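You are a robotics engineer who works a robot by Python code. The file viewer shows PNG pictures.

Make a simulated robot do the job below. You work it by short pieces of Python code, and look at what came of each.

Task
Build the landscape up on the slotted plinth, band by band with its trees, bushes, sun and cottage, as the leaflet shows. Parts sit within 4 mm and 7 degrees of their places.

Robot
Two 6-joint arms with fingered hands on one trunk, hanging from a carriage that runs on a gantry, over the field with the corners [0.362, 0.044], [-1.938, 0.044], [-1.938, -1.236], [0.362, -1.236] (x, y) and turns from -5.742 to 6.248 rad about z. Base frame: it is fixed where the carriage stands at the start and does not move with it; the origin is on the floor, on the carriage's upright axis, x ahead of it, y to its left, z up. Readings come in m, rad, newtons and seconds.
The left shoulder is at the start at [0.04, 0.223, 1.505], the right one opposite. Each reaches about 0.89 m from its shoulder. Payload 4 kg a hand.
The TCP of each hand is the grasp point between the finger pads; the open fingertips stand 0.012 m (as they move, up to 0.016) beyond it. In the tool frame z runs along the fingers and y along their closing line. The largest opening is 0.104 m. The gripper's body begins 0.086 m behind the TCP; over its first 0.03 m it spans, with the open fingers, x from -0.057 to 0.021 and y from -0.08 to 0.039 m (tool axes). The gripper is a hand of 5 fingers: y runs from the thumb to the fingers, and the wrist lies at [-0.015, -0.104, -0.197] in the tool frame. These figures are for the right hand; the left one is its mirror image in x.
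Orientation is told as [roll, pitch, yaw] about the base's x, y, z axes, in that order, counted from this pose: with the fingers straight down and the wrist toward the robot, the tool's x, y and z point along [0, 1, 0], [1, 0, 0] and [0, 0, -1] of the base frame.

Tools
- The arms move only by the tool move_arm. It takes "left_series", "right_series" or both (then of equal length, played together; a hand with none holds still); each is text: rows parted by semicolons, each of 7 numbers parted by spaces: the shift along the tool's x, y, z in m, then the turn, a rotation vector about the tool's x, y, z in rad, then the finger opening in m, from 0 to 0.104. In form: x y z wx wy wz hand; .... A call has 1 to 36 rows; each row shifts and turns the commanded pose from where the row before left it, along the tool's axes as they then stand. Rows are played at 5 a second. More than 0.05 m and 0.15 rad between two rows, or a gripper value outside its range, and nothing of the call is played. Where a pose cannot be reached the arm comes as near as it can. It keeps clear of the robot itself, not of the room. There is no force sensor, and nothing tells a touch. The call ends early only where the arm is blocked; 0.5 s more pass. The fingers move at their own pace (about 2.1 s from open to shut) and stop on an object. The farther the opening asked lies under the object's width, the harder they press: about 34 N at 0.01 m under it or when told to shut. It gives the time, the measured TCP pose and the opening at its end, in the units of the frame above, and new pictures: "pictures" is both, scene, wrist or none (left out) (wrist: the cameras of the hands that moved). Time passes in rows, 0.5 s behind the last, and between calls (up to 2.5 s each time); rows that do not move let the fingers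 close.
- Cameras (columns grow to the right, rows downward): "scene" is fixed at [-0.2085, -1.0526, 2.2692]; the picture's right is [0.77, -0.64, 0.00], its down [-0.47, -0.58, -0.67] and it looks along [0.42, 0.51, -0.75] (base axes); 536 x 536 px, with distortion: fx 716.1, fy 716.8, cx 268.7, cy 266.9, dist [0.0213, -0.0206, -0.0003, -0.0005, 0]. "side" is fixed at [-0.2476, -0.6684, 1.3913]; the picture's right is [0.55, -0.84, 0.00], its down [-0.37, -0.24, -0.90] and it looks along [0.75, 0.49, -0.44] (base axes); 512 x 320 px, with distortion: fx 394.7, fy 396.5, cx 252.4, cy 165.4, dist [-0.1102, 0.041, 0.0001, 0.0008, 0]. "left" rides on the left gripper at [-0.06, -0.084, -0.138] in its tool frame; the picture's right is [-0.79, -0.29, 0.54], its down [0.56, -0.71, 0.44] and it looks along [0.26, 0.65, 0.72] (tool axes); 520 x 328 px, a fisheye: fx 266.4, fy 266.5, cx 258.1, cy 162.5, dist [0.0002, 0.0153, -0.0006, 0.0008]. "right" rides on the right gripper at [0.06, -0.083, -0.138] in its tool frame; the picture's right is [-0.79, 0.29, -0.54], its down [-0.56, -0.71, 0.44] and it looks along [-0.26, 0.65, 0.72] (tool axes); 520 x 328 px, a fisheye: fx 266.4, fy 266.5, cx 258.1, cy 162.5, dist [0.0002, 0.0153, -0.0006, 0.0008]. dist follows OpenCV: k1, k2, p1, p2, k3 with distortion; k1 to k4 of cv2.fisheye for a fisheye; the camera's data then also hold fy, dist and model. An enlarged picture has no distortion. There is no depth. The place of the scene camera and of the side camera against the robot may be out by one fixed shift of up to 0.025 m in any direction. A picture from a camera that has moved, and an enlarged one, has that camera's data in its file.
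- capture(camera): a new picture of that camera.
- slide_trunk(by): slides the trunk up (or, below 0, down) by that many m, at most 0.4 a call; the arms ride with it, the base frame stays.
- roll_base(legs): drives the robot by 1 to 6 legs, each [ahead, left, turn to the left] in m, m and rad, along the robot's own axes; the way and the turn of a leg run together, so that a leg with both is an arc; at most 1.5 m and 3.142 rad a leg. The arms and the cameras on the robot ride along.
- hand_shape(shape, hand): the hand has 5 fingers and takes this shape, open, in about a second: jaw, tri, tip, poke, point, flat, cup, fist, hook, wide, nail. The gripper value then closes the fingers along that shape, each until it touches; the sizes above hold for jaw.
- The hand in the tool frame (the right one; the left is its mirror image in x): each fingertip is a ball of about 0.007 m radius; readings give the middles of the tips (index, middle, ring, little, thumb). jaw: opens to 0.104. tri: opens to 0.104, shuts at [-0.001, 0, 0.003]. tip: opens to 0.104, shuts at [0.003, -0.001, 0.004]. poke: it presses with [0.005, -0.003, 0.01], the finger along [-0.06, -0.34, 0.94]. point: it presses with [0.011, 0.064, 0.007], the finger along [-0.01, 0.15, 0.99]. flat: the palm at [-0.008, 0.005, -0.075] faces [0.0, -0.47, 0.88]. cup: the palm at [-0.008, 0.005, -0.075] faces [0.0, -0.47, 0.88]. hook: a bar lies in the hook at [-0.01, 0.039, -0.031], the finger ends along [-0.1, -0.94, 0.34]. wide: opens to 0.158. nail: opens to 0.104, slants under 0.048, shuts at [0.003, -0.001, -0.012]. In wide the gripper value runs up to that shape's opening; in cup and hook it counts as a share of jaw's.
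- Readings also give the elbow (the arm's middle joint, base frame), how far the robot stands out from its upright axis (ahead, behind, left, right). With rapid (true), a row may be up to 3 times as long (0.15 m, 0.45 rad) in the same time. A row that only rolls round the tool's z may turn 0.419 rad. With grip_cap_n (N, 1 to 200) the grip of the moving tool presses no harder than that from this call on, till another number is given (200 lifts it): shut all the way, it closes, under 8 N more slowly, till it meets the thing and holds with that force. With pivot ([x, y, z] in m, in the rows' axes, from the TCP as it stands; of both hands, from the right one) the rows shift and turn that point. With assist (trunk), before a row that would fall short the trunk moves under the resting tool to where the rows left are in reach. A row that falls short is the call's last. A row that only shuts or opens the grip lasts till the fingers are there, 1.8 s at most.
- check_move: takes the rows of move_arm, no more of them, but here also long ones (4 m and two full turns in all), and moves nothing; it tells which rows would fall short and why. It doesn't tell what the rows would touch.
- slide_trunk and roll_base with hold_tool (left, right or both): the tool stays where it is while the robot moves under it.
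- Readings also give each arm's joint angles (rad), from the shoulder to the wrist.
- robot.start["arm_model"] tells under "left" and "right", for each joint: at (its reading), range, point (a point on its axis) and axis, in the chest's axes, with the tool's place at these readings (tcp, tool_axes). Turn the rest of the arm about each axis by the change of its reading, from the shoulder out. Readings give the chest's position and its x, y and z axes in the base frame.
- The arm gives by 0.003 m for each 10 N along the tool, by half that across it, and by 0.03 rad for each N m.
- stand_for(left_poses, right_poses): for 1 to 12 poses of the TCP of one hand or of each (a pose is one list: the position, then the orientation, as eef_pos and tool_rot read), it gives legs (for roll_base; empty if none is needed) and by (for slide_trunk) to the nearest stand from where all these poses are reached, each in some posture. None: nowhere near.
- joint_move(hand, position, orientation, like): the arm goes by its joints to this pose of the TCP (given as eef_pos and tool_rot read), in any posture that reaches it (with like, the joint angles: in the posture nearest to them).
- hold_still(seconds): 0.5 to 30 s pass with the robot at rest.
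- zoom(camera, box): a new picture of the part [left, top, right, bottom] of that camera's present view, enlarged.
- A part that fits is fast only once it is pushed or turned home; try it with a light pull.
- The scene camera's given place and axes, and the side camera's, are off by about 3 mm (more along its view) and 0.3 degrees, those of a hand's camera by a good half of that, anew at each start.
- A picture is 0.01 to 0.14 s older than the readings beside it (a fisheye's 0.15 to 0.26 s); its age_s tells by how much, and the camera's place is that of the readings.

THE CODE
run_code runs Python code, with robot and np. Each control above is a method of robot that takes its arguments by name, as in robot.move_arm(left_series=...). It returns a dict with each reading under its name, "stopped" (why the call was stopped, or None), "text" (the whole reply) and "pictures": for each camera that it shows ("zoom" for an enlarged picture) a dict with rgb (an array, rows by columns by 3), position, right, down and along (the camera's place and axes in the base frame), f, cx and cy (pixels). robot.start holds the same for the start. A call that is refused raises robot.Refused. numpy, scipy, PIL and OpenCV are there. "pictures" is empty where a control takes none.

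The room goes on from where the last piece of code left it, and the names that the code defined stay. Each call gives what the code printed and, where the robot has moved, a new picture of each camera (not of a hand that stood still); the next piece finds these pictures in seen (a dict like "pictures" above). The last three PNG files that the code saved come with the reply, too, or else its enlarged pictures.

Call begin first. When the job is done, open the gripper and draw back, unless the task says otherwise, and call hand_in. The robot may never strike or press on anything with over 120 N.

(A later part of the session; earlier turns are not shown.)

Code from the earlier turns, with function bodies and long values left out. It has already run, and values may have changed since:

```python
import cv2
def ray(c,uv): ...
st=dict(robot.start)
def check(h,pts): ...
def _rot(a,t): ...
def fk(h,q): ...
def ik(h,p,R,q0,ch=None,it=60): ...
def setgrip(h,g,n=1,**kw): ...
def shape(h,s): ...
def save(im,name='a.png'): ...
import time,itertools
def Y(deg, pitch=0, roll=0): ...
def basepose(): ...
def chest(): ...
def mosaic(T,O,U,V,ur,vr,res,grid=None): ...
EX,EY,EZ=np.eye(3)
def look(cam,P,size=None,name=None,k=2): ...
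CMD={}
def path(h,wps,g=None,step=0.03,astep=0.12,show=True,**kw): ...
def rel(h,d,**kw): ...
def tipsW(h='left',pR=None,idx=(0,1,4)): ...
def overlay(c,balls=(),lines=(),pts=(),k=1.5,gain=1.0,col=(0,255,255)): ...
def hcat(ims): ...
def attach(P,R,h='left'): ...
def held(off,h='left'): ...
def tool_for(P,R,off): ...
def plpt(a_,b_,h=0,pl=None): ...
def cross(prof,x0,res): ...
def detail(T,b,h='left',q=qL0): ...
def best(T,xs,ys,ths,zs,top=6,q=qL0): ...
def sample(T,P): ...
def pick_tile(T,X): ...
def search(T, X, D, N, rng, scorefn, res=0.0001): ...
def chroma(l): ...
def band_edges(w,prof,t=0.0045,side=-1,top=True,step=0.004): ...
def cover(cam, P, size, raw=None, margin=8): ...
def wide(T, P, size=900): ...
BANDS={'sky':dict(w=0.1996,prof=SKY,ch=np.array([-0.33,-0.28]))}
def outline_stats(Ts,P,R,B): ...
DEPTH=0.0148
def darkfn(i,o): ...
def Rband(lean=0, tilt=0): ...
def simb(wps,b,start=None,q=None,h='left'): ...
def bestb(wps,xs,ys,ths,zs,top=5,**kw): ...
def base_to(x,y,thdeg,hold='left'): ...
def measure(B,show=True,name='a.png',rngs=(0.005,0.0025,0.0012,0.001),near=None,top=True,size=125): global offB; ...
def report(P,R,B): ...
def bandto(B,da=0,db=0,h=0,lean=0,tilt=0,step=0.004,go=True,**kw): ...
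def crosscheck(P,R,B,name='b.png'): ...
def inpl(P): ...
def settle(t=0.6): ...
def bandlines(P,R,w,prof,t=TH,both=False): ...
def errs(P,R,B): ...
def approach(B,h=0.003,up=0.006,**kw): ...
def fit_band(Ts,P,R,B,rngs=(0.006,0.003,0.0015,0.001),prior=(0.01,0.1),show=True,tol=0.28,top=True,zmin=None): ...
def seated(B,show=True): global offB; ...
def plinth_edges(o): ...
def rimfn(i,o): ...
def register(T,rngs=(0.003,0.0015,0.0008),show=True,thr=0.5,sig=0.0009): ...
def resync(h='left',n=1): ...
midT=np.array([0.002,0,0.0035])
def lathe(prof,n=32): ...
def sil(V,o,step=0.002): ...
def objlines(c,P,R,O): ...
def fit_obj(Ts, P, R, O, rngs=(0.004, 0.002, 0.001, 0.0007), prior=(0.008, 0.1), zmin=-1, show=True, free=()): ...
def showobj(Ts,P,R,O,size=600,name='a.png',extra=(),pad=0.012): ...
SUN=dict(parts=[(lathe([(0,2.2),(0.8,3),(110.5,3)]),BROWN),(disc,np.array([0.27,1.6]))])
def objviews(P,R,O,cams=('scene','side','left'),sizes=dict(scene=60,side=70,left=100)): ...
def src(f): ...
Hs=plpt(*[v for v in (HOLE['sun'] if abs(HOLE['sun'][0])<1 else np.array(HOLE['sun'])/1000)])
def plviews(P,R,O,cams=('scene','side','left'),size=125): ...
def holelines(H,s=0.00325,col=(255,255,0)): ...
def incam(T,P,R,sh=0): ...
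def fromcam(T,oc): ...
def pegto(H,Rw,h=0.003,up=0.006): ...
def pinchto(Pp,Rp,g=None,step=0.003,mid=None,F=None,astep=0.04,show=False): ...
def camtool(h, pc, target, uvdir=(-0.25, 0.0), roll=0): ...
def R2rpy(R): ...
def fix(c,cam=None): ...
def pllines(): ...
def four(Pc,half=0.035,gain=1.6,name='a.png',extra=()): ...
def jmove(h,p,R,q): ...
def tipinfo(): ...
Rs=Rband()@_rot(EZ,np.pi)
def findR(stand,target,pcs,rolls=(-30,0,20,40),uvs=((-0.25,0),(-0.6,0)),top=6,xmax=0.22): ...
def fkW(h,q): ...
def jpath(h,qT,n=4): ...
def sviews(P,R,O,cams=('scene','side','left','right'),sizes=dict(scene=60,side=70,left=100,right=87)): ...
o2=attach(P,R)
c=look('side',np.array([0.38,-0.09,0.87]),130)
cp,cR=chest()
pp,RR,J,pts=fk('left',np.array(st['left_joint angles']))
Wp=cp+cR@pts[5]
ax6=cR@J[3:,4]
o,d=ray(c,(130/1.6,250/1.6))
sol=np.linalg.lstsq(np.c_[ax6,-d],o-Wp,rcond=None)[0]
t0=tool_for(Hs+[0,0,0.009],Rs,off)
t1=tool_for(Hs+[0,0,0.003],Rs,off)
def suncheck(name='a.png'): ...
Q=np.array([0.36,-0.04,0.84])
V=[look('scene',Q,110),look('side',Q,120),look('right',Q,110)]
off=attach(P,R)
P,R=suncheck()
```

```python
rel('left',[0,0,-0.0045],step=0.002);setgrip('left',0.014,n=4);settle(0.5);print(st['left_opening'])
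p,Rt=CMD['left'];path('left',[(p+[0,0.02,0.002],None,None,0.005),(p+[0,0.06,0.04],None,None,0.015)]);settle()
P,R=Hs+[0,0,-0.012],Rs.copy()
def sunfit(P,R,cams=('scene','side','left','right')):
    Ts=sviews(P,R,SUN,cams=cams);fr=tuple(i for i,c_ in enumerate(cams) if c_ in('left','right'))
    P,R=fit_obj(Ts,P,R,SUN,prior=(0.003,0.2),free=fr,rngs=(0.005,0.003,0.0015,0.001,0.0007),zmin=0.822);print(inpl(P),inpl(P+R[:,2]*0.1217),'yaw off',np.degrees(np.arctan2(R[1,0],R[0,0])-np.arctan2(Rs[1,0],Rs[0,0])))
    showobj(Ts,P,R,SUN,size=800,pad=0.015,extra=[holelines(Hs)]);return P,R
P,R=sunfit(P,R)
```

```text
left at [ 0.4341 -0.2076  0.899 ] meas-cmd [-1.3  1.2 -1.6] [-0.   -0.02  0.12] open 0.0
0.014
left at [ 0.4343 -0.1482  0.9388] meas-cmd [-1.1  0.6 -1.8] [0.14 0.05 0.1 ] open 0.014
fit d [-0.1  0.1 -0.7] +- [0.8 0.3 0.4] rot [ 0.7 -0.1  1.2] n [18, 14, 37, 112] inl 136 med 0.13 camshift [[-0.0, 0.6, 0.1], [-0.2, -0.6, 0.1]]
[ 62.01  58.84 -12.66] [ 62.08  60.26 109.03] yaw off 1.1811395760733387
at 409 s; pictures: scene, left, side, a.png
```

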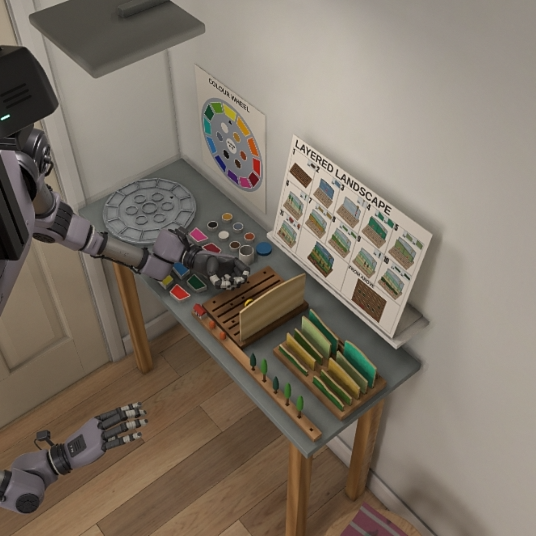

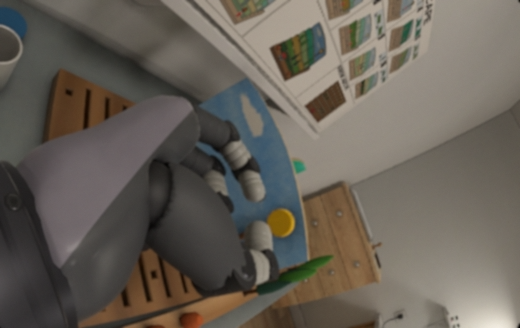

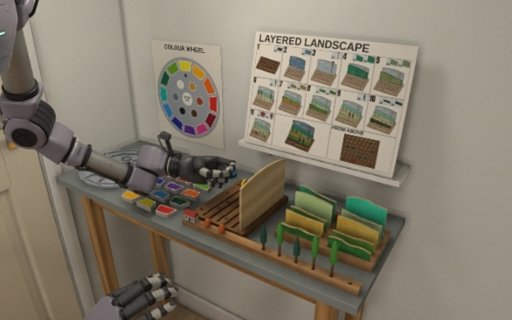

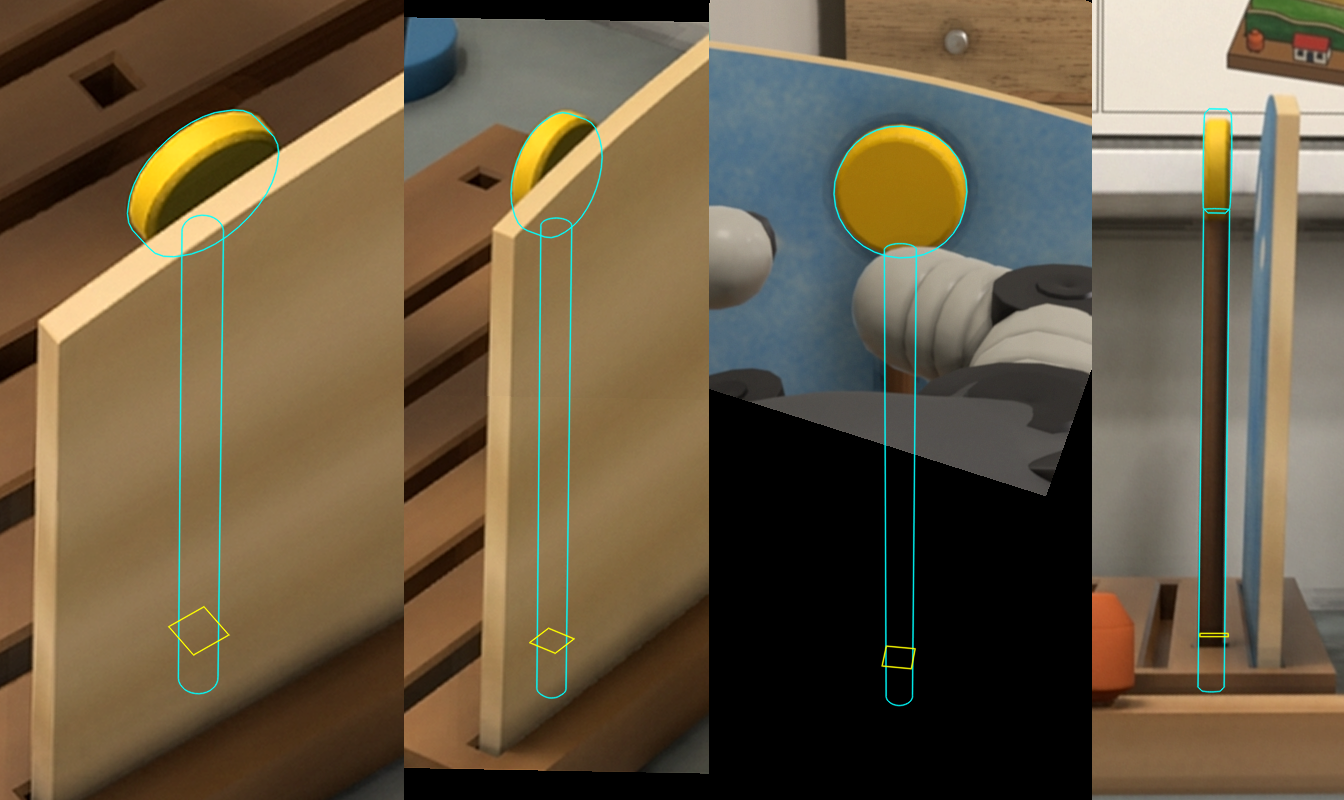

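```python
SUNPOSE=(P.copy(),R.copy())
def tp(Pc,Rt): return (np.array(Pc)-Rt@midT,Rt)
W1=[tp(plpt(-0.035,0.0,0.13),Y(-92,-12)),tp(plpt(-0.035,0.035,0.085),Y(-92,-15)),tp(plpt(-0.035,0.047,0.08),Y(-92,-35)),tp(plpt(0.03,0.047,0.06),Y(-92,-35)),tp(plpt(0.03,0.03,0.08),Y(-92,-12))]
W2=[tp(plpt(-0.02,-0.05,0.09),Y(-92,-8)),tp(plpt(-0.02,-0.05,0.02),Y(-92,-28)),tp(plpt(0.06,-0.05,0.015),Y(-92,-28)),tp(plpt(0.06,-0.05,0.04),Y(-92,-8))]
out=[]
for b in itertools.product([-0.25,-0.17,-0.1,-0.03],[-0.3,-0.2,-0.1,0.0],[-60,-45,-30,-15,0],[1.33,1.41,1.5]):
    for q in([0,0.3,0,1.3,0.7,-1.0,0.0],):
        s1,i1=simb(W1[1:],b,start=W1[0],q=np.array(q,float))
        if s1>0.5:
            s2,i2=simb(W2[1:],b,start=W2[0],q=np.array(q,float));out.append((round(min(s1,s2),2),round(s1,2),round(s2,2),b,np.round(i1,2)))
out.sort(key=lambda a:-a[0])
for o in out[:14]: print(o)
```

```text
(np.float64(0.97), np.float64(1.05), np.float64(0.97), (-0.03, -0.1, -30, 1.33), array([0.1 , 0.48, 0.  , 0.19]))
(np.float64(0.86), np.float64(0.86), np.float64(0.91), (-0.03, -0.2, -15, 1.33), array([0.1 , 0.27, 0.  , 0.11]))
(np.float64(0.81), np.float64(0.87), np.float64(0.81), (-0.1, -0.1, -30, 1.33), array([0.09, 0.47, 0.  , 0.25]))
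(np.float64(0.81), np.float64(0.88), np.float64(0.81), (-0.03, -0.1, -30, 1.41), array([0.09, 0.55, 0.  , 0.15]))
(np.float64(0.77), np.float64(0.85), np.float64(0.77), (-0.1, 0.0, -45, 1.33), array([0.08, 0.7 , 0.  , 0.39]))
(np.float64(0.75), np.float64(0.89), np.float64(0.75), (-0.03, -0.2, -30, 1.33), array([0.09, 0.47, 0.  , 0.6 ]))
(np.float64(0.74), np.float64(0.79), np.float64(0.74), (-0.03, 0.0, -45, 1.41), array([0.08, 0.63, 0.  , 0.22]))
(np.float64(0.73), np.float64(0.93), np.float64(0.73), (-0.03, -0.3, -15, 1.33), array([0.09, 0.35, 0.  , 0.41]))
(np.float64(0.73), np.float64(0.73), np.float64(0.73), (-0.03, -0.1, -45, 1.41), array([0.07, 0.58, 0.  , 0.55]))
(np.float64(0.71), np.float64(0.87), np.float64(0.71), (-0.03, -0.2, -30, 1.41), array([0.09, 0.69, 0.  , 0.47]))
(np.float64(0.7), np.float64(0.84), np.float64(0.7), (-0.1, -0.2, -30, 1.33), array([0.08, 0.57, 0.  , 0.54]))
(np.float64(0.69), np.float64(0.83), np.float64(0.69), (-0.03, 0.0, -45, 1.33), array([0.08, 0.5 , 0.  , 0.28]))
(np.float64(0.66), np.float64(0.76), np.float64(0.66), (-0.1, -0.1, -45, 1.33), array([0.08, 0.59, 0.  , 0.76]))
(np.float64(0.62), np.float64(0.66), np.float64(0.62), (-0.1, 0.0, -45, 1.41), array([0.07, 0.72, 0.  , 0.32]))
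at 409 s; pictures: none, as the robot has not moved
```

```python
qv=np.array([0.2,0.3,0,1.3,-0.3,-1.2,1.0])
def pickW(x,y,z,pitch=-14,zt=1.07):
    return [tp([x,y,z+0.03],Y(0,pitch)),tp([x,y,z],Y(0,pitch)),tp([x-0.02,y,z+0.06],Y(0,pitch)),tp([0.47,y,zt],Y(-46,-10)),tp([0.47,y+0.03,zt],Y(-92,-10))]
for nm,Wp in(('tealL',pickW(0.55,-0.485,0.905)),('tealR',pickW(0.55,-0.325,0.885,zt=1.055)),('darkL',pickW(0.454,-0.47,0.84,zt=1.0))):
    print(nm);bestb(Wp[1:],[-0.3,-0.22,-0.14,-0.06],[-0.6,-0.5,-0.4,-0.3,-0.2],[-50,-35,-20],[1.41,1.5],start=Wp[0],q=qv,top=6)
```

```text
tealL
0.87 [0.087 0.526 0.    0.201] (-0.22, -0.5, -35, 1.41)
0.75 [0.075 0.561 0.    0.159] (-0.22, -0.3, -50, 1.41)
0.71 [0.071 0.262 0.    0.091] (-0.22, -0.6, -20, 1.41)
0.67 [0.067 0.499 0.    0.2  ] (-0.14, -0.4, -50, 1.5)
0.66 [0.066 0.357 0.    0.129] (-0.14, -0.5, -35, 1.41)
0.64 [0.096 0.345 0.    0.043] (-0.14, -0.6, -20, 1.41)
tealR
0.88 [0.088 0.389 0.    0.175] (-0.14, -0.5, -20, 1.41)
0.79 [0.079 0.63  0.    0.25 ] (-0.22, -0.2, -50, 1.41)
0.75 [0.075 0.585 0.    0.3  ] (-0.22, -0.4, -35, 1.41)
0.69 [0.069 0.506 0.    0.124] (-0.22, -0.3, -35, 1.41)
0.63 [0.063 0.53  0.    0.128] (-0.14, -0.2, -50, 1.5)
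0.61 [0.09  0.426 0.    0.033] (-0.14, -0.3, -35, 1.41)
darkL
0.77 [0.077 0.531 0.    0.13 ] (-0.22, -0.5, -35, 1.41)
0.73 [0.073 0.618 0.    0.216] (-0.22, -0.4, -50, 1.41)
0.66 [0.066 0.467 0.    0.066] (-0.14, -0.4, -50, 1.5)
0.66 [0.066 0.603 0.    0.336] (-0.22, -0.6, -35, 1.41)
0.63 [0.082 0.441 0.    0.039] (-0.22, -0.3, -50, 1.41)
0.56 [0.056 0.69  0.    0.299] (-0.3, -0.4, -50, 1.41)
at 409 s; pictures: none, as the robot has not moved
```

```python
rel('left',[0,0.03,0.05]);base_to(-0.40,-0.08,-45,hold=None)
for PS in[(-0.06,-0.08,-37,1.41),(-0.05,-0.05,-40,1.41),(-0.03,-0.04,-38,1.41)]:
    print(PS,simb(W1[1:],PS,start=W1[0],q=np.array([0,0.3,0,1.3,0.7,-1.0,0.0]))[0],simb(W2[1:],PS,start=W2[0],q=np.array([0,0.3,0,1.3,0.7,-1.0,0.0]))[0])
    rr=findR(PS,plpt(0.0,0.02,0.04),[(x,y,z) for x in(-0.15,-0.08,0.0) for y in(-0.17,-0.13) for z in(0.9,0.96)],rolls=(-20,15),uvs=((-0.3,0),),top=5)
```

```text
left at [ 0.4332 -0.1202  0.9876] meas-cmd [-2.2 -1.4 -3. ] [ 0.21  0.09 -0.08] open 0.014
base [ -0.406  -0.08  -45.061   1.411] left [0.1249, -0.1185, 0.9871] [-1.607, 0.185, -0.321]
(-0.06, -0.08, -37, 1.41) 0.8085825779460889 0.7390156060417713
(np.float64(1.01), (-0.15, -0.17, 0.9), -20, (-0.3, 0)) [ 0.011 -0.226  0.874] [-0.85  0.13  0.    1.69  2.45 -0.94 -2.33]
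(np.float64(0.97), (-0.15, -0.17, 0.9), 15, (-0.3, 0)) [ 0.009 -0.206  0.844] [-0.75  0.09  0.    1.44  2.5  -1.03 -1.84]
(np.float64(0.83), (-0.15, -0.13, 0.9), -20, (-0.3, 0)) [ 0.007 -0.196  0.874] [-0.9   0.05  0.    1.66  2.46 -0.97 -2.42]
(np.float64(0.74), (-0.15, -0.17, 0.96), 15, (-0.3, 0)) [ 0.003 -0.206  0.89 ] [-0.93  0.11  0.    1.79  2.39 -0.81 -1.69]
(np.float64(0.73), (-0.15, -0.13, 0.9), 15, (-0.3, 0)) [ 0.007 -0.176  0.844] [-0.79  0.02  0.    1.41  2.53 -1.06 -1.94]
(-0.05, -0.05, -40, 1.41) 0.8239218527683332 0.782565934151135
(np.float64(1.17), (-0.15, -0.17, 0.9), 15, (-0.3, 0)) [ 0.009 -0.206  0.844] [-0.72  0.16  0.    1.46  2.49 -1.02 -1.77]
(np.float64(1.14), (-0.15, -0.17, 0.9), -20, (-0.3, 0)) [ 0.011 -0.226  0.874] [-0.81  0.21  0.    1.69  2.46 -0.94 -2.27]
(np.float64(0.97), (-0.15, -0.13, 0.9), 15, (-0.3, 0)) [ 0.007 -0.176  0.844] [-0.76  0.09  0.    1.44  2.52 -1.04 -1.86]
(np.float64(0.96), (-0.15, -0.13, 0.9), -20, (-0.3, 0)) [ 0.007 -0.196  0.874] [-0.86  0.13  0.    1.68  2.47 -0.95 -2.36]
(np.float64(0.89), (-0.08, -0.17, 0.9), -20, (-0.3, 0)) [ 0.081 -0.226  0.873] [-0.71  0.07  0.    1.74  2.21 -0.86 -2.1 ]
(-0.03, -0.04, -38, 1.41) 0.8629226941544446 0.8286252355696557
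(np.float64(1.09), (-0.08, -0.17, 0.9), -20, (-0.3, 0)) [ 0.081 -0.226  0.873] [-0.74  0.14  0.    1.72  2.36 -0.86 -2.18]
(np.float64(1.01), (-0.08, -0.17, 0.9), 15, (-0.3, 0)) [ 0.079 -0.206  0.843] [-0.66  0.1   0.    1.48  2.43 -0.93 -1.72]
(np.float64(0.9), (-0.15, -0.17, 0.9), -20, (-0.3, 0)) [ 0.011 -0.226  0.874] [-0.84  0.28  0.    1.65  2.59 -0.96 -2.35]
(np.float64(0.89), (-0.15, -0.17, 0.9), 15, (-0.3, 0)) [ 0.009 -0.206  0.844] [-0.74  0.21  0.    1.42  2.6  -1.05 -1.82]
(np.float64(0.88), (-0.15, -0.13, 0.9), -20, (-0.3, 0)) [ 0.007 -0.196  0.874] [-0.89  0.19  0.    1.64  2.6  -0.98 -2.43]
at 412 s; pictures: scene, right, left, side
```

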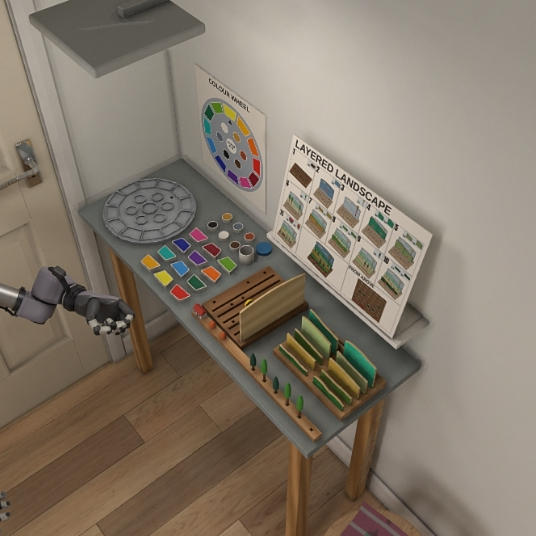

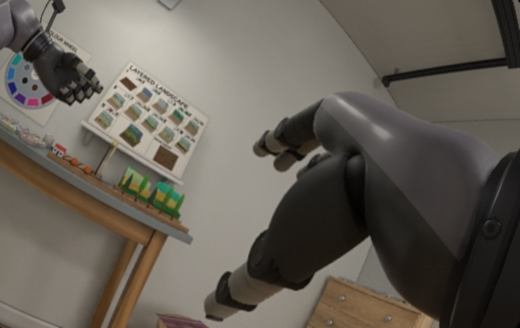

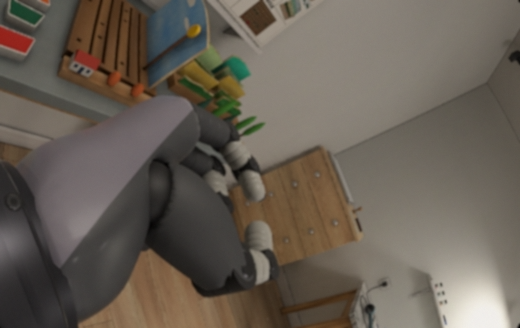

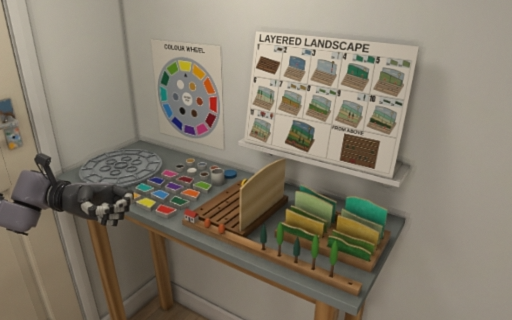

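```python
PS=(-0.03,-0.04,-38,1.41)
def relpose(T,stand):
    b=basepose();Rz=_rot(EZ,b[2]-np.radians(stand[2]));return Rz@(T[0]-[stand[0],stand[1],stand[3]])+[b[0],b[1],b[3]],Rz@T[1]
base_to(-0.55,-0.2,-45,hold=None)
RV=camtool('right',np.array([-0.08,-0.17,0.9]),plpt(0.0,0.02,0.04),uvdir=(-0.3,0),roll=5)
t=relpose(RV,PS);jmove('right',t[0],t[1],[-0.68,0.1,0,1.5,2.4,-0.9,-1.85])
KS=(-0.2,-0.33,-48,1.41);t=relpose(tp([0.50,-0.48,1.0],Y(0,-14)),KS);s=ik('left',t[0],t[1],qv,it=100);print(t[0],s['q'],st['left_joint angles'])
q0=np.array(st['left_joint angles'])
try: jmove('left',t[0],t[1],s['q'])
except robot.Refused as e:
    print(e);q=np.r_[q0[:4],0,0.6,1.5];jmove('left',*fkW('left',q),q);q=np.r_[q0[:4],-0.1,-0.7,1.3];jmove('left',*fkW('left',q),q);jmove('left',t[0],t[1],s['q'])
shape('left','tri');setgrip('left',0.02,grip_cap_n=8);print(st['left_fingertips'])
```

```text
base [ -0.55   -0.201 -45.194   1.412] left [-0.0213, -0.242, 0.9871] [-1.606, 0.183, -0.325]
jmove None [-0.68  0.12  0.    1.55  2.41 -0.91 -1.85] [-0.466 -0.388  0.852]
[ 0.1551 -0.3193  1.0051] [ 0.3032  0.1129  0.      1.4907 -0.5545 -1.189   0.8857] [-0.412, 0.525, 0.0, 1.398, -0.384, 0.712, 2.508]
jmove None [ 0.3   0.11  0.    1.49 -0.55 -1.19  0.89] [ 0.155 -0.32   1.004]
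[[-0.0073, 0.0166, 0.0042], [0.0104, 0.0172, 0.0042], [0.0259, -0.0075, -0.0558], [0.0426, -0.0103, -0.0619], [0.0, -0.018, 0.0026]]
at 422 s; pictures: scene, right, left, side
```

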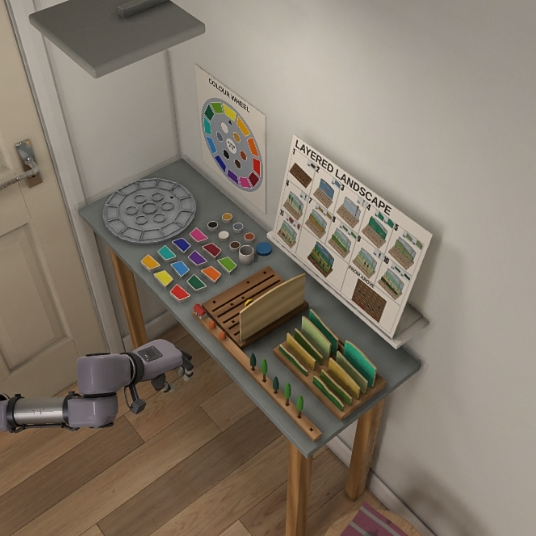

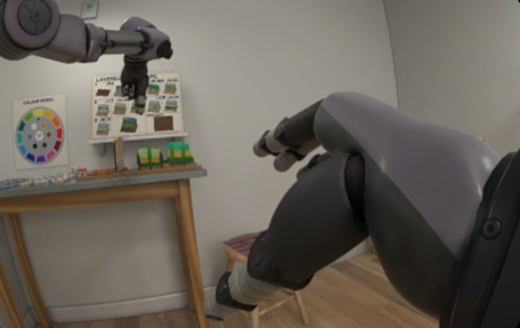

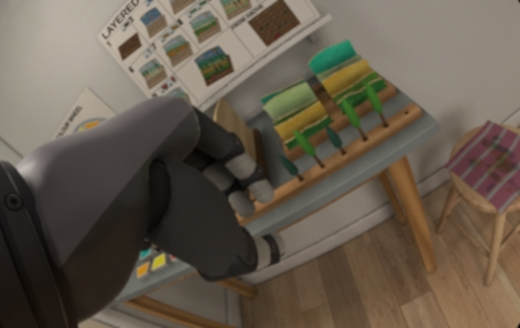

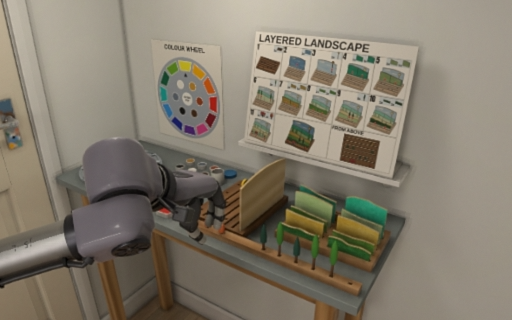

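```python
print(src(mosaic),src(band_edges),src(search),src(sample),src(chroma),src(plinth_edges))
G=np.array([[x,y,z] for x in(0.44,0.56) for y in(-0.28,-0.53) for z in(0.82,0.92)])
SC=cover('scene',G,60);SD=cover('side',G,70)
EY=np.array([0,1.,0]);ims=[]
for k in range(5):
    im=mosaic(SC,np.array([0.4542+0.024*k-0.0025,-0.28,0.821]),-EY,-EZ,(0,0.25),(-0.1,0.0),0.00028);im=np.clip(im*1.3,0,255).astype(np.uint8).copy()
    for z_ in range(0,100,10): cv2.line(im,(0,int((0.1-z_/1000)/0.00028)),(12,int((0.1-z_/1000)/0.00028)),(255,255,255),1)
    ims.append(im)
save(np.vstack([np.hstack(ims[4:2:-1]),np.hstack(ims[2:0:-1]),np.hstack([ims[0],ims[0]*0])]))
```

```text
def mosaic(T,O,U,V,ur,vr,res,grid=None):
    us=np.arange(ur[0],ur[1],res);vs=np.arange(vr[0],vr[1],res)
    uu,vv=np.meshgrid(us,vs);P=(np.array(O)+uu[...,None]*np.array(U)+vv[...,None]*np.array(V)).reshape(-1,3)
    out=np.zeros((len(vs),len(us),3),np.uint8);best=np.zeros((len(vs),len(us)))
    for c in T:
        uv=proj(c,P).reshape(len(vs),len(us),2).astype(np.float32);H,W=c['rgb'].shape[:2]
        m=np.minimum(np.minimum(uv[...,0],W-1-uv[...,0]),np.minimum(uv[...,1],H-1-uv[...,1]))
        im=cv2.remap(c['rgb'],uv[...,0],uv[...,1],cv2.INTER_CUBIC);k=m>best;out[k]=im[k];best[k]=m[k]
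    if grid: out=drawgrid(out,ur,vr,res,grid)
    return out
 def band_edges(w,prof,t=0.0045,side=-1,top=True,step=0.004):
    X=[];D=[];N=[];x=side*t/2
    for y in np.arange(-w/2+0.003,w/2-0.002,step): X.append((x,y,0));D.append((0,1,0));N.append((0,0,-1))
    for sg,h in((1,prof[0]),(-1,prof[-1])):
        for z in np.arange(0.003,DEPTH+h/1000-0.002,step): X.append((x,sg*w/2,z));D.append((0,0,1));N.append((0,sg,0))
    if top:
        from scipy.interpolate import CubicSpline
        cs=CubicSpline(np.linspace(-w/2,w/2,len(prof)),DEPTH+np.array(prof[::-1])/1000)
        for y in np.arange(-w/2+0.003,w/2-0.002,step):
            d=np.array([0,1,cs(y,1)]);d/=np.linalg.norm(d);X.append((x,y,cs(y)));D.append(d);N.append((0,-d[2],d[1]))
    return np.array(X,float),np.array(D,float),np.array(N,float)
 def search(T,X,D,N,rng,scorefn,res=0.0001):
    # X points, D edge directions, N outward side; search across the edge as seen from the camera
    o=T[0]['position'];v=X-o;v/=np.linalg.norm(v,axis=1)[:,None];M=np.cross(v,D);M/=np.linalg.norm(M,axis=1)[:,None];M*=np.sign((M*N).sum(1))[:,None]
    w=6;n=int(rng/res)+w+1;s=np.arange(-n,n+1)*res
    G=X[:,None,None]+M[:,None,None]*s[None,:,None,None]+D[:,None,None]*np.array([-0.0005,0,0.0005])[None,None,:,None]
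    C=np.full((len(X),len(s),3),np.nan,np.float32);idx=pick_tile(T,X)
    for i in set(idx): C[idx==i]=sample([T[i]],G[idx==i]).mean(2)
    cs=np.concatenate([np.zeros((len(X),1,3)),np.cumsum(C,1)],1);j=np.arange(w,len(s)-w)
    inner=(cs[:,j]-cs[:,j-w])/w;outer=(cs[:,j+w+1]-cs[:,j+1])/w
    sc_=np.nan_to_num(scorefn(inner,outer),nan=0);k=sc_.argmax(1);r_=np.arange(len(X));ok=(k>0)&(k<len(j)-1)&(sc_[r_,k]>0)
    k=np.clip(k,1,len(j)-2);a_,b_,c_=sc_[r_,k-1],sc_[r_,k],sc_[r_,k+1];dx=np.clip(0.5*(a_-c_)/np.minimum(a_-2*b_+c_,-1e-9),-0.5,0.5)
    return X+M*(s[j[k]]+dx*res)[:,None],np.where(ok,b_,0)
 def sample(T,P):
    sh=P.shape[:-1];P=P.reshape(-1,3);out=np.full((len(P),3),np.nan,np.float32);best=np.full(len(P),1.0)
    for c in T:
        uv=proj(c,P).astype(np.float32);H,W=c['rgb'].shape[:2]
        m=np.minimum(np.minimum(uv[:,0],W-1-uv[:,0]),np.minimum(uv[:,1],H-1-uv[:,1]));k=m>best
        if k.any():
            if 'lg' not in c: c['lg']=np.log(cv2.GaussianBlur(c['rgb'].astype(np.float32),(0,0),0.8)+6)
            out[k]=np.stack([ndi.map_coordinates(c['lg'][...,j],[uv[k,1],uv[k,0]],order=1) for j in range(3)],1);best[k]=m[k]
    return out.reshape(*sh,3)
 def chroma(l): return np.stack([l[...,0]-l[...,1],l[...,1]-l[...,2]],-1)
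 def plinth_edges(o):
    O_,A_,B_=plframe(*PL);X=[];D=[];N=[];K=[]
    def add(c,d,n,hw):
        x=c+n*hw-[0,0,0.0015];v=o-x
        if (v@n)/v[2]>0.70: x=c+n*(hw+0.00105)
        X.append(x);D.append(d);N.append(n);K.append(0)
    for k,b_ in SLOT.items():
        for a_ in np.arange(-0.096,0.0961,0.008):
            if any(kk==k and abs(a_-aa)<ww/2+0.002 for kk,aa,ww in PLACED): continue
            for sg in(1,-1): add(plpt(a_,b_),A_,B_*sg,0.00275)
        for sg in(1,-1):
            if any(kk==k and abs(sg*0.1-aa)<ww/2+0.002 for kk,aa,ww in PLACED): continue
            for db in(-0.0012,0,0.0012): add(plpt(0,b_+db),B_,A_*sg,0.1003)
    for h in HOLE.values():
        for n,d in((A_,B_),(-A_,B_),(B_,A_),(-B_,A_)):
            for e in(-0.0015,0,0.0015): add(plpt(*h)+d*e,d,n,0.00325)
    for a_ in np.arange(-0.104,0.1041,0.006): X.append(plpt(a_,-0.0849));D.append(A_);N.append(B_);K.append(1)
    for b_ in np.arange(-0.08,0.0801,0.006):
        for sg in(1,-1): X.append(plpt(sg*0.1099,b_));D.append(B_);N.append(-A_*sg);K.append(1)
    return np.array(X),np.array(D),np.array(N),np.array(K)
at 422 s; pictures: a.png
```

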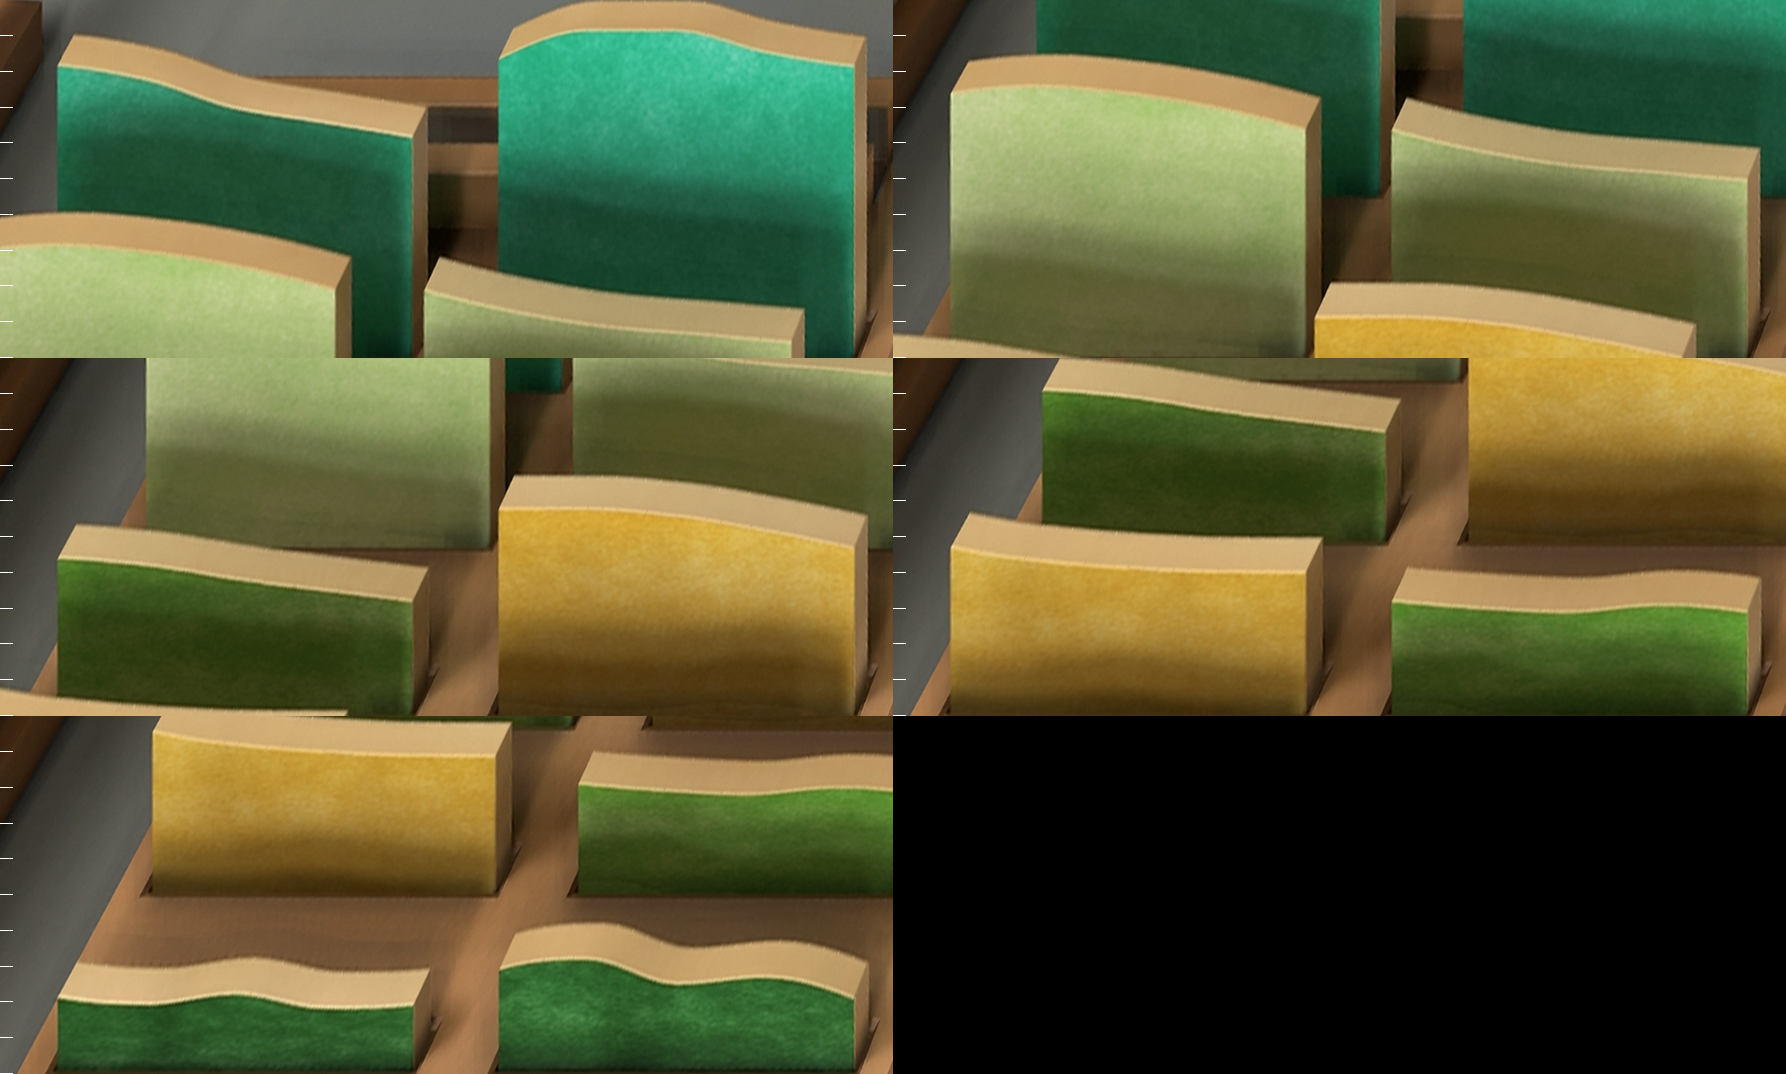

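```python
rough={'tealL':(4,1,[84,91,92,85,82],2,-1),'tealR':(4,0,[82,78,70,65,62],2,1),'paleL':(3,0,[74,76,74,70,64],3,-1),'paleR':(3,1,[64,57,53,51,50],3,1),
'yelL':(2,1,[58,58,56,52,47],4,-1),'yelR':(1,0,[47,43,41,40,40],4,1),'grnL':(2,0,[44,42,38,35,32],5,-1),'grnR':(1,1,[32,30,29,31,29],5,1),'drkL':(0,1,[29,32,25,27,21],6,-1),'drkR':(0,0,[21,19,22,18,19],6,1)}
for n,(k,col,pr,sl,sg) in rough.items():
    x=0.4542+0.024*k;yc=(-0.3459,-0.4694)[col];ys=np.linspace(0.0497,-0.0497,13);pr=np.interp(np.linspace(0,4,13),range(5),pr)/1000;prof=[];chs=[]
    for y,h in zip(np.clip(ys,-0.0485,0.0485),pr):
        zs=np.arange(-0.007,0.005,0.0001);C=chroma(sample(SC,np.stack([np.c_[np.full(len(zs),x-0.0025),np.full(len(zs),yc+y+dy),0.821+h+zs] for dy in(-0.0004,0,0.0004)])).mean(0))
        ref=np.median(C[:15],0);wood=np.median(C[-12:],0);f=(C-ref)@(wood-ref)/((wood-ref)@(wood-ref));i=np.argmax((f>0.5)&(np.arange(len(f))>15));prof.append(round(float(h+zs[i])*1000,1));chs.append(ref)
    BANDS[n]=dict(name=n,w=0.0995,prof=[p_-2.8 for p_ in prof],ch=np.median(chs,0),slot=sl,a=sg*0.0502,rack=np.array([x,yc,0.821]));print(n,prof,np.round(BANDS[n]['ch'],2))
```

```text
tealL [83.8, 87.1, 90.0, 91.2, 91.1, 91.2, 91.2, 89.9, 87.4, 85.1, 83.6, 82.1, 81.2] [-1.11  0.25]
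tealR [81.1, 80.4, 78.9, 77.2, 74.6, 71.6, 69.2, 67.5, 66.4, 65.2, 63.9, 62.5, 61.4] [-0.87  0.31]
paleL [76.8, 75.2, 75.6, 75.9, 75.6, 74.8, 73.8, 72.8, 71.5, 69.8, 68.0, 66.0, 64.1] [-0.08  0.38]
paleR [66.2, 61.4, 59.4, 57.1, 56.0, 54.2, 53.3, 52.5, 52.1, 51.5, 50.8, 50.2, 49.7] [-0.04  0.42]
yelL [57.3, 57.6, 57.5, 57.5, 57.1, 56.6, 55.6, 54.5, 53.2, 51.4, 50.1, 48.1, 46.6] [0.2  0.86]
yelR [47.5, 45.2, 43.6, 42.8, 41.9, 41.4, 41.0, 40.5, 40.0, 40.1, 39.8, 39.9, 39.7] [0.22 0.89]
grnL [43.7, 43.2, 42.5, 41.6, 40.4, 39.0, 37.7, 36.5, 35.7, 34.6, 33.7, 32.5, 31.8] [-0.26  0.85]
grnR [31.9, 31.1, 30.4, 29.7, 29.3, 28.9, 28.6, 29.3, 30.1, 30.7, 30.5, 29.8, 28.8] [-0.3   0.83]
drkL [29.0, 30.5, 31.3, 31.4, 29.6, 26.1, 24.5, 25.1, 26.0, 26.4, 25.5, 23.4, 20.9] [-0.65  0.69]
drkR [20.6, 19.6, 19.1, 18.8, 19.5, 20.9, 21.7, 20.6, 18.6, 17.8, 17.6, 18.1, 18.6] [-0.62  0.7 ]
at 422 s; pictures: none, as the robot has not moved
```

```python
BANDS['paleL']['prof'][0]=71.2;BANDS['paleR']['prof'][0]=60.9
def topat(B,y): return DEPTH+np.interp(y,np.linspace(-B['w']/2,B['w']/2,len(B['prof'])),np.array(B['prof'][::-1]))/1000
def grippt(B,gy,below=0.010):
    B['gy']=gy;B['H']=min(topat(B,gy-0.008),topat(B,gy+0.008))-below;return B['rack']+[0,gy,B['H']-0.012]
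B=BANDS['tealL'];Cg=grippt(B,-0.015);print(Cg,B['H'])
base_to(KS[0]-0.02,KS[1],KS[2],hold=None);resync()
t0=tp(Cg+[-0.008,0,0.04],Y(0,-12));t1=tp(Cg+[0,0,0.02],Y(0,-12))
path('left',[(t0[0],t0[1],0.018),(t1[0],t1[1],0.018,0.006)]);settle()
def bandviews(P,R,B,cams=('scene','side','left'),sizes=dict(scene=60,side=70,left=125,right=87)):
    L=bandlines(P,R,B['w'],B['prof'])[0];return [cover(c,L,sizes[c],margin=6 if c!='left' else 14) for c in cams]
def showband(Ts,P,R,B,size=620,name='a.png',tips=True,extra=(),pad=0.015):
    Ls=bandlines(P,R,B['w'],B['prof']);V=np.vstack([Ls[0]+d*pad for d in np.r_[np.eye(3),-np.eye(3)]]);ims=[]
    for T in Ts: ims.append(overlay(wide(T,V,size),lines=list(Ls)+list(extra),balls=[(t,0.007) for t in tipsW('left')] if tips else (),k=1,gain=1.3))
    save(hcat(ims),name)
P=B['rack']-[0,0,0.012];R=np.eye(3);Ts=bandviews(P,R,B);showband(Ts,P,R,B);print(tipsW('left'))
```

```text
[ 0.5502 -0.4844  0.8966] 0.08762010050251255
base [ -0.22   -0.328 -47.862   1.412] left [0.4811, -0.4781, 1.0053] [0.001, -0.243, 0.005]
left at [ 0.5498 -0.4865  0.9196] meas-cmd [ 0.3 -0.1 -0.4] [-0.17  0.02  0.25] open 0.0175
[[ 0.5665 -0.4934  0.9195]
 [ 0.5659 -0.4769  0.9187]
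 [ 0.5338 -0.487   0.9122]]
at 427 s; pictures: scene, right, left, side, a.png
```

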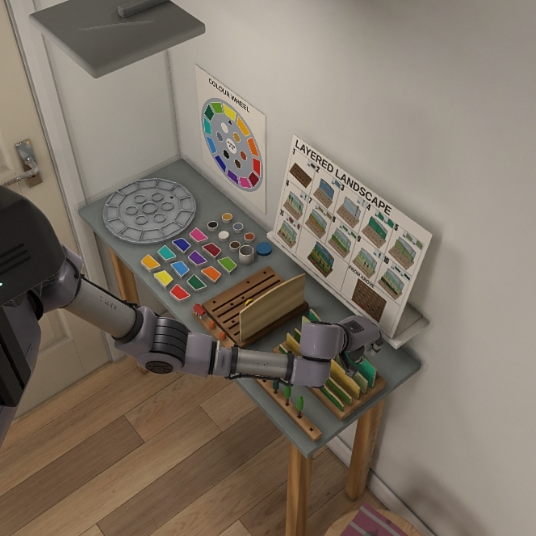

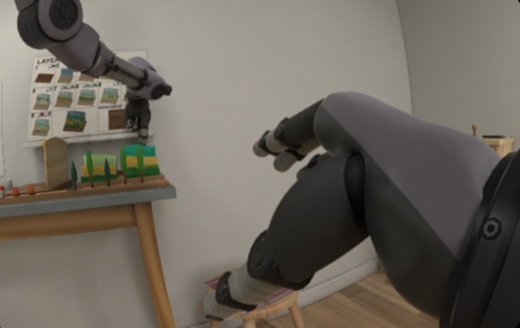

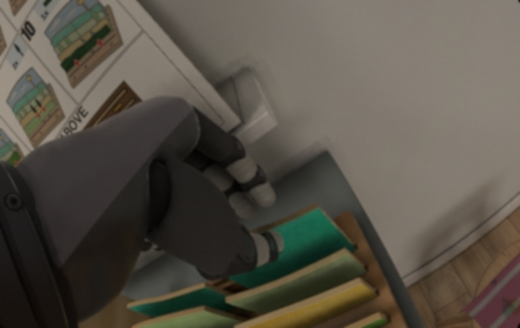

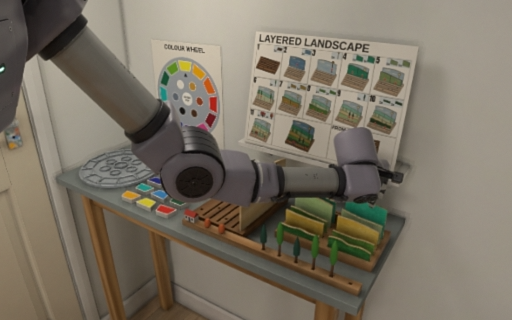

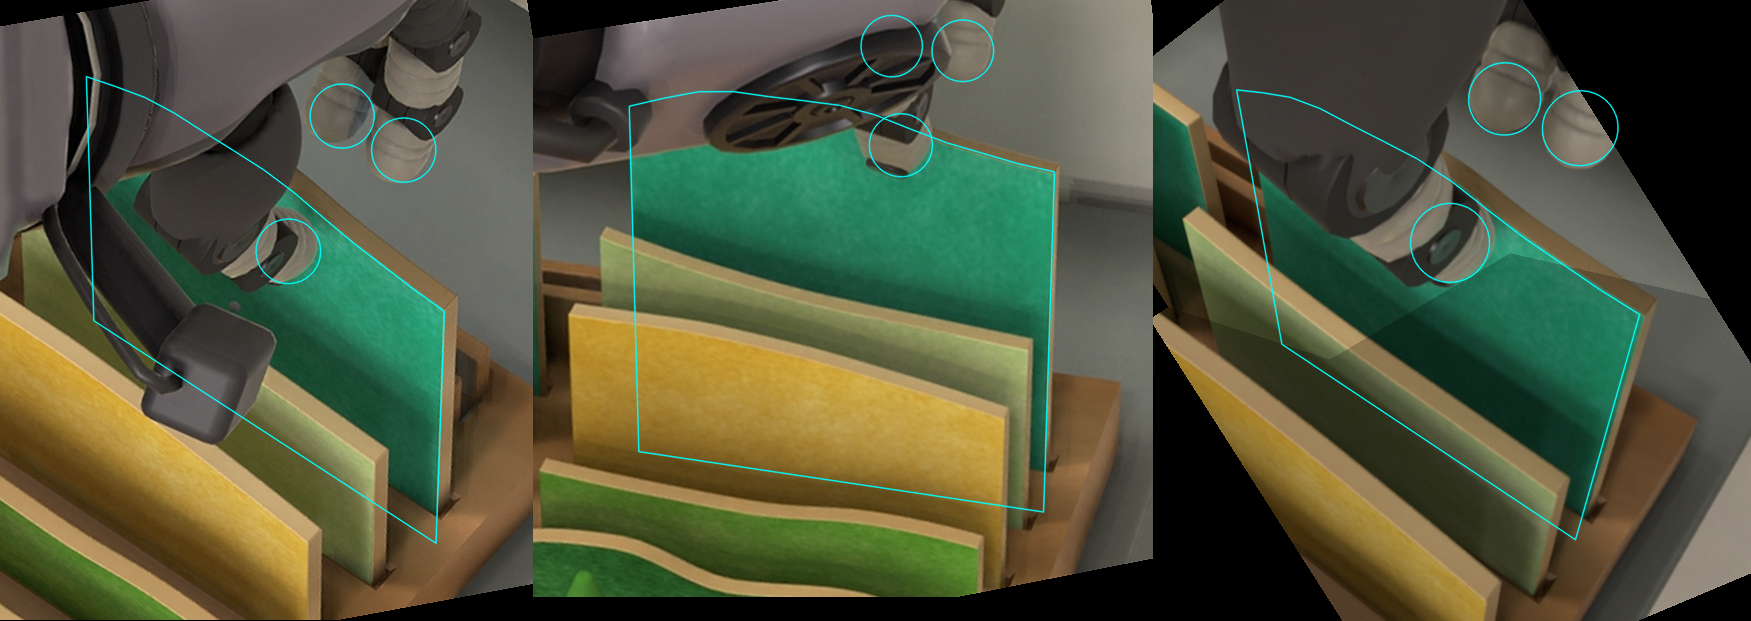

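```python
t=tp(Cg,Y(0,-11));path('left',[(t[0],t[1],0.018,0.005)]);setgrip('left',0.0,grip_cap_n=8);settle(0.8);print(st['left_opening'],st['left_fingertips']);resync()
offB=attach(B['rack']-[0,0,0.012],np.eye(3));p,Rt=CMD['left']
path('left',[(p+[0,0,0.016],None,None,0.004),(p+[0,0,0.085],None,None,0.015)]);settle()
P,R=held(offB);Ts=bandviews(P,R,B);showband(Ts,P,R,B);print(st['left_opening'],st['left_fingertips'])
```

```text
left at [ 0.5481 -0.4873  0.9006] meas-cmd [-1.4 -0.9  0.5] [ 0. -0. -0.] open 0.0175
0.0 [[-0.0067, 0.0048, 0.0049], [0.0096, 0.0056, 0.0036], [0.0265, -0.0055, -0.0635], [0.0422, -0.0096, -0.0675], [-0.0003, -0.01, 0.0031]]
left at [ 0.5486 -0.4859  0.9845] meas-cmd [ 0.3  1.4 -1.1] [-0.02 -0.01  0.06] open 0.0
0.0 [[-0.0067, 0.0048, 0.0049], [0.0094, 0.0075, 0.0043], [0.0265, -0.0051, -0.0668], [0.043, -0.0072, -0.07], [-0.0003, -0.01, 0.0031]]
at 434 s; pictures: scene, left, side, a.png
```

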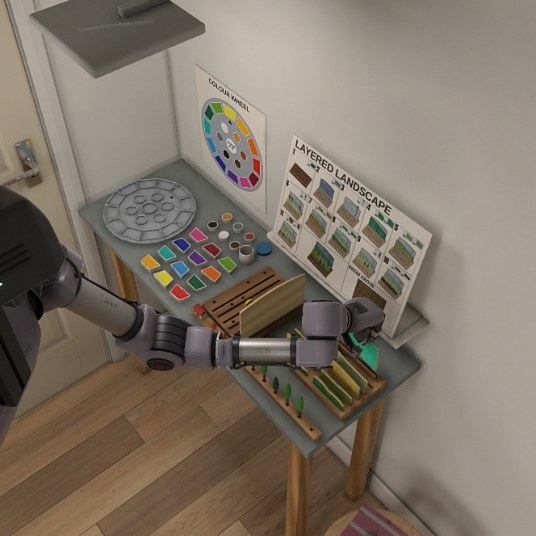

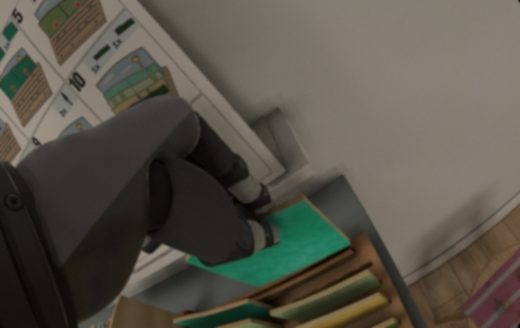

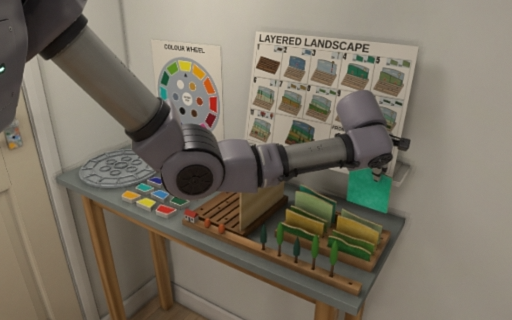

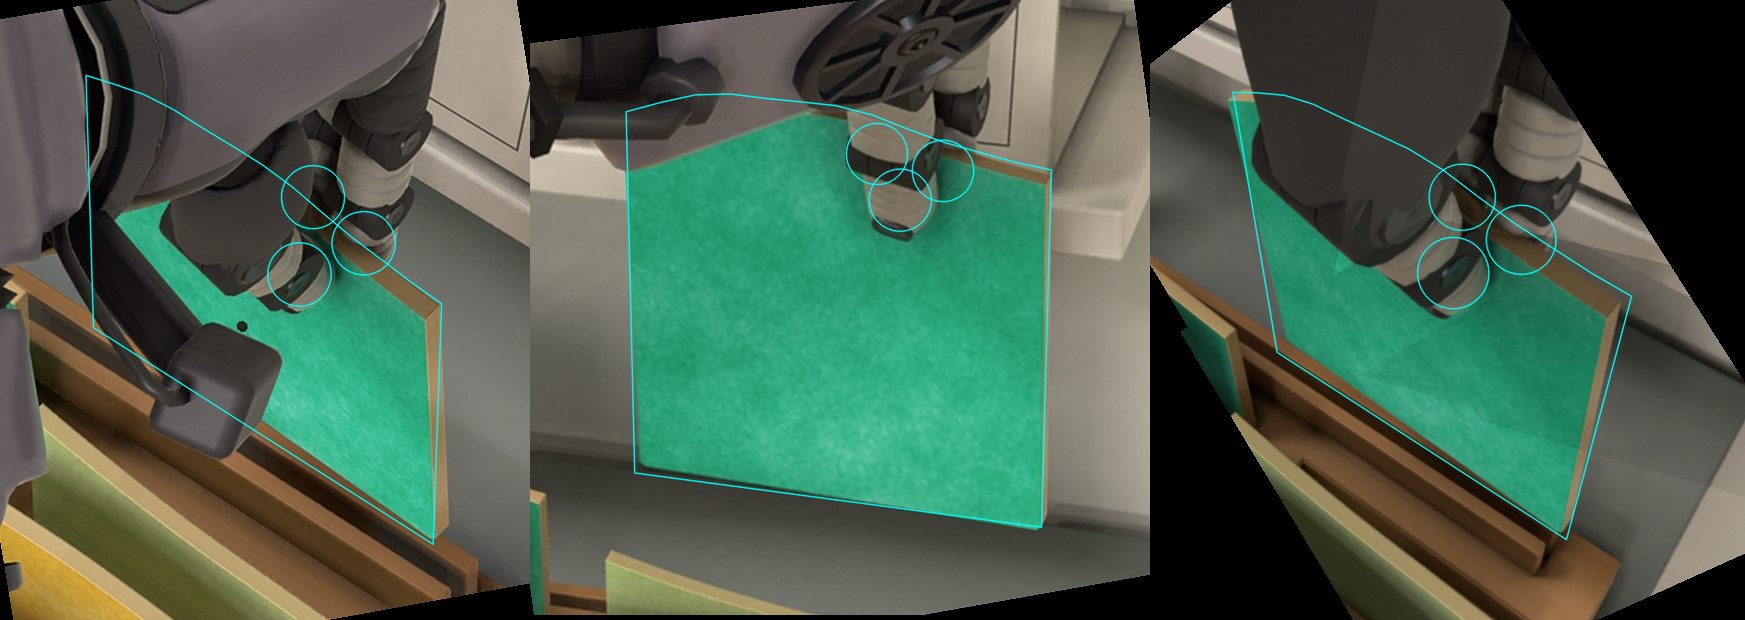

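```python
P,R=fit_band(Ts,P,R,B);offB=attach(P,R)
def ingrasp():
    Rb=offB[1];c=Rb.T@(midT-offB[0]);return 'pinch in band mm %s tilt %.1f inplane %.1f yaw %.1f'%(np.round(c*1000,1),np.degrees(np.arcsin(Rb[1,2])),np.degrees(np.arcsin(Rb[0,2])),np.degrees(np.arcsin(Rb[0,0])))
print(ingrasp());showband(Ts,P,R,B)
zt=0.972+B['H'];Wc=[tp([0.50,Cg[1],zt-0.03],Y(0,-11)),tp([0.47,Cg[1]+0.01,zt],Y(-46,-10)),tp([0.47,Cg[1]+0.04,zt],Y(-92,-10))]
b=basepose();print(simb(Wc,(b[0],b[1],np.degrees(b[2]),b[3])),check('left',Wc))
bb=(b[0],b[1]+0.33,np.degrees(b[2]),b[3]);Tq=(Wc[-1][0]+[0,0.33,0],Wc[-1][1]);print(Tq[0])
for f in(0,0.5,1): print(simb([Tq],tuple(np.array(bb)*(1-f)+np.array(PS)*f),start=Tq,q=np.array([0,0.3,0,1.3,0.7,-1.0,0.0])))
```

```text
band fit d [ 3.6  0.4 -1. ] rot [ 0.2 -4.5 -2.4] n [44, 75, 55] of 94 inl 161 med 0.17
pinch in band mm [  2.8 -16.   89.3] tilt 6.5 inplane -0.1 yaw -2.4
(np.float64(0.92767975282015), (np.float64(0.09276797528201501), np.float64(0.5461638909667599), np.float64(8.954030294628791e-05), np.float64(0.14473389096675987))) every row is in reach
left fingertips at the last pose, as now bent (base frame): [[0.462, -0.45, 1.059], [0.478, -0.452, 1.06], [0.495, -0.429, 1.127], [0.511, -0.427, 1.13], [0.468, -0.435, 1.058]]
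[ 0.468  -0.1137  1.0631]
(np.float64(0.9276797436889009), (np.float64(0.0927679743688901), np.float64(0.7130859045469795), np.float64(3.4988019793241607e-06), np.float64(0.7788249102747212)))
(np.float64(0.9214814498768326), (np.float64(0.09214814498768326), np.float64(0.577218503181697), np.float64(2.302545372395652e-06), np.float64(0.7208530023741895)))
(np.float64(0.7754534983595562), (np.float64(0.07754534983595562), np.float64(0.2912394472947404), np.float64(1.4243938027269257e-05), np.float64(0.5645254751955775)))
at 434 s; pictures: scene, side, a.png
```

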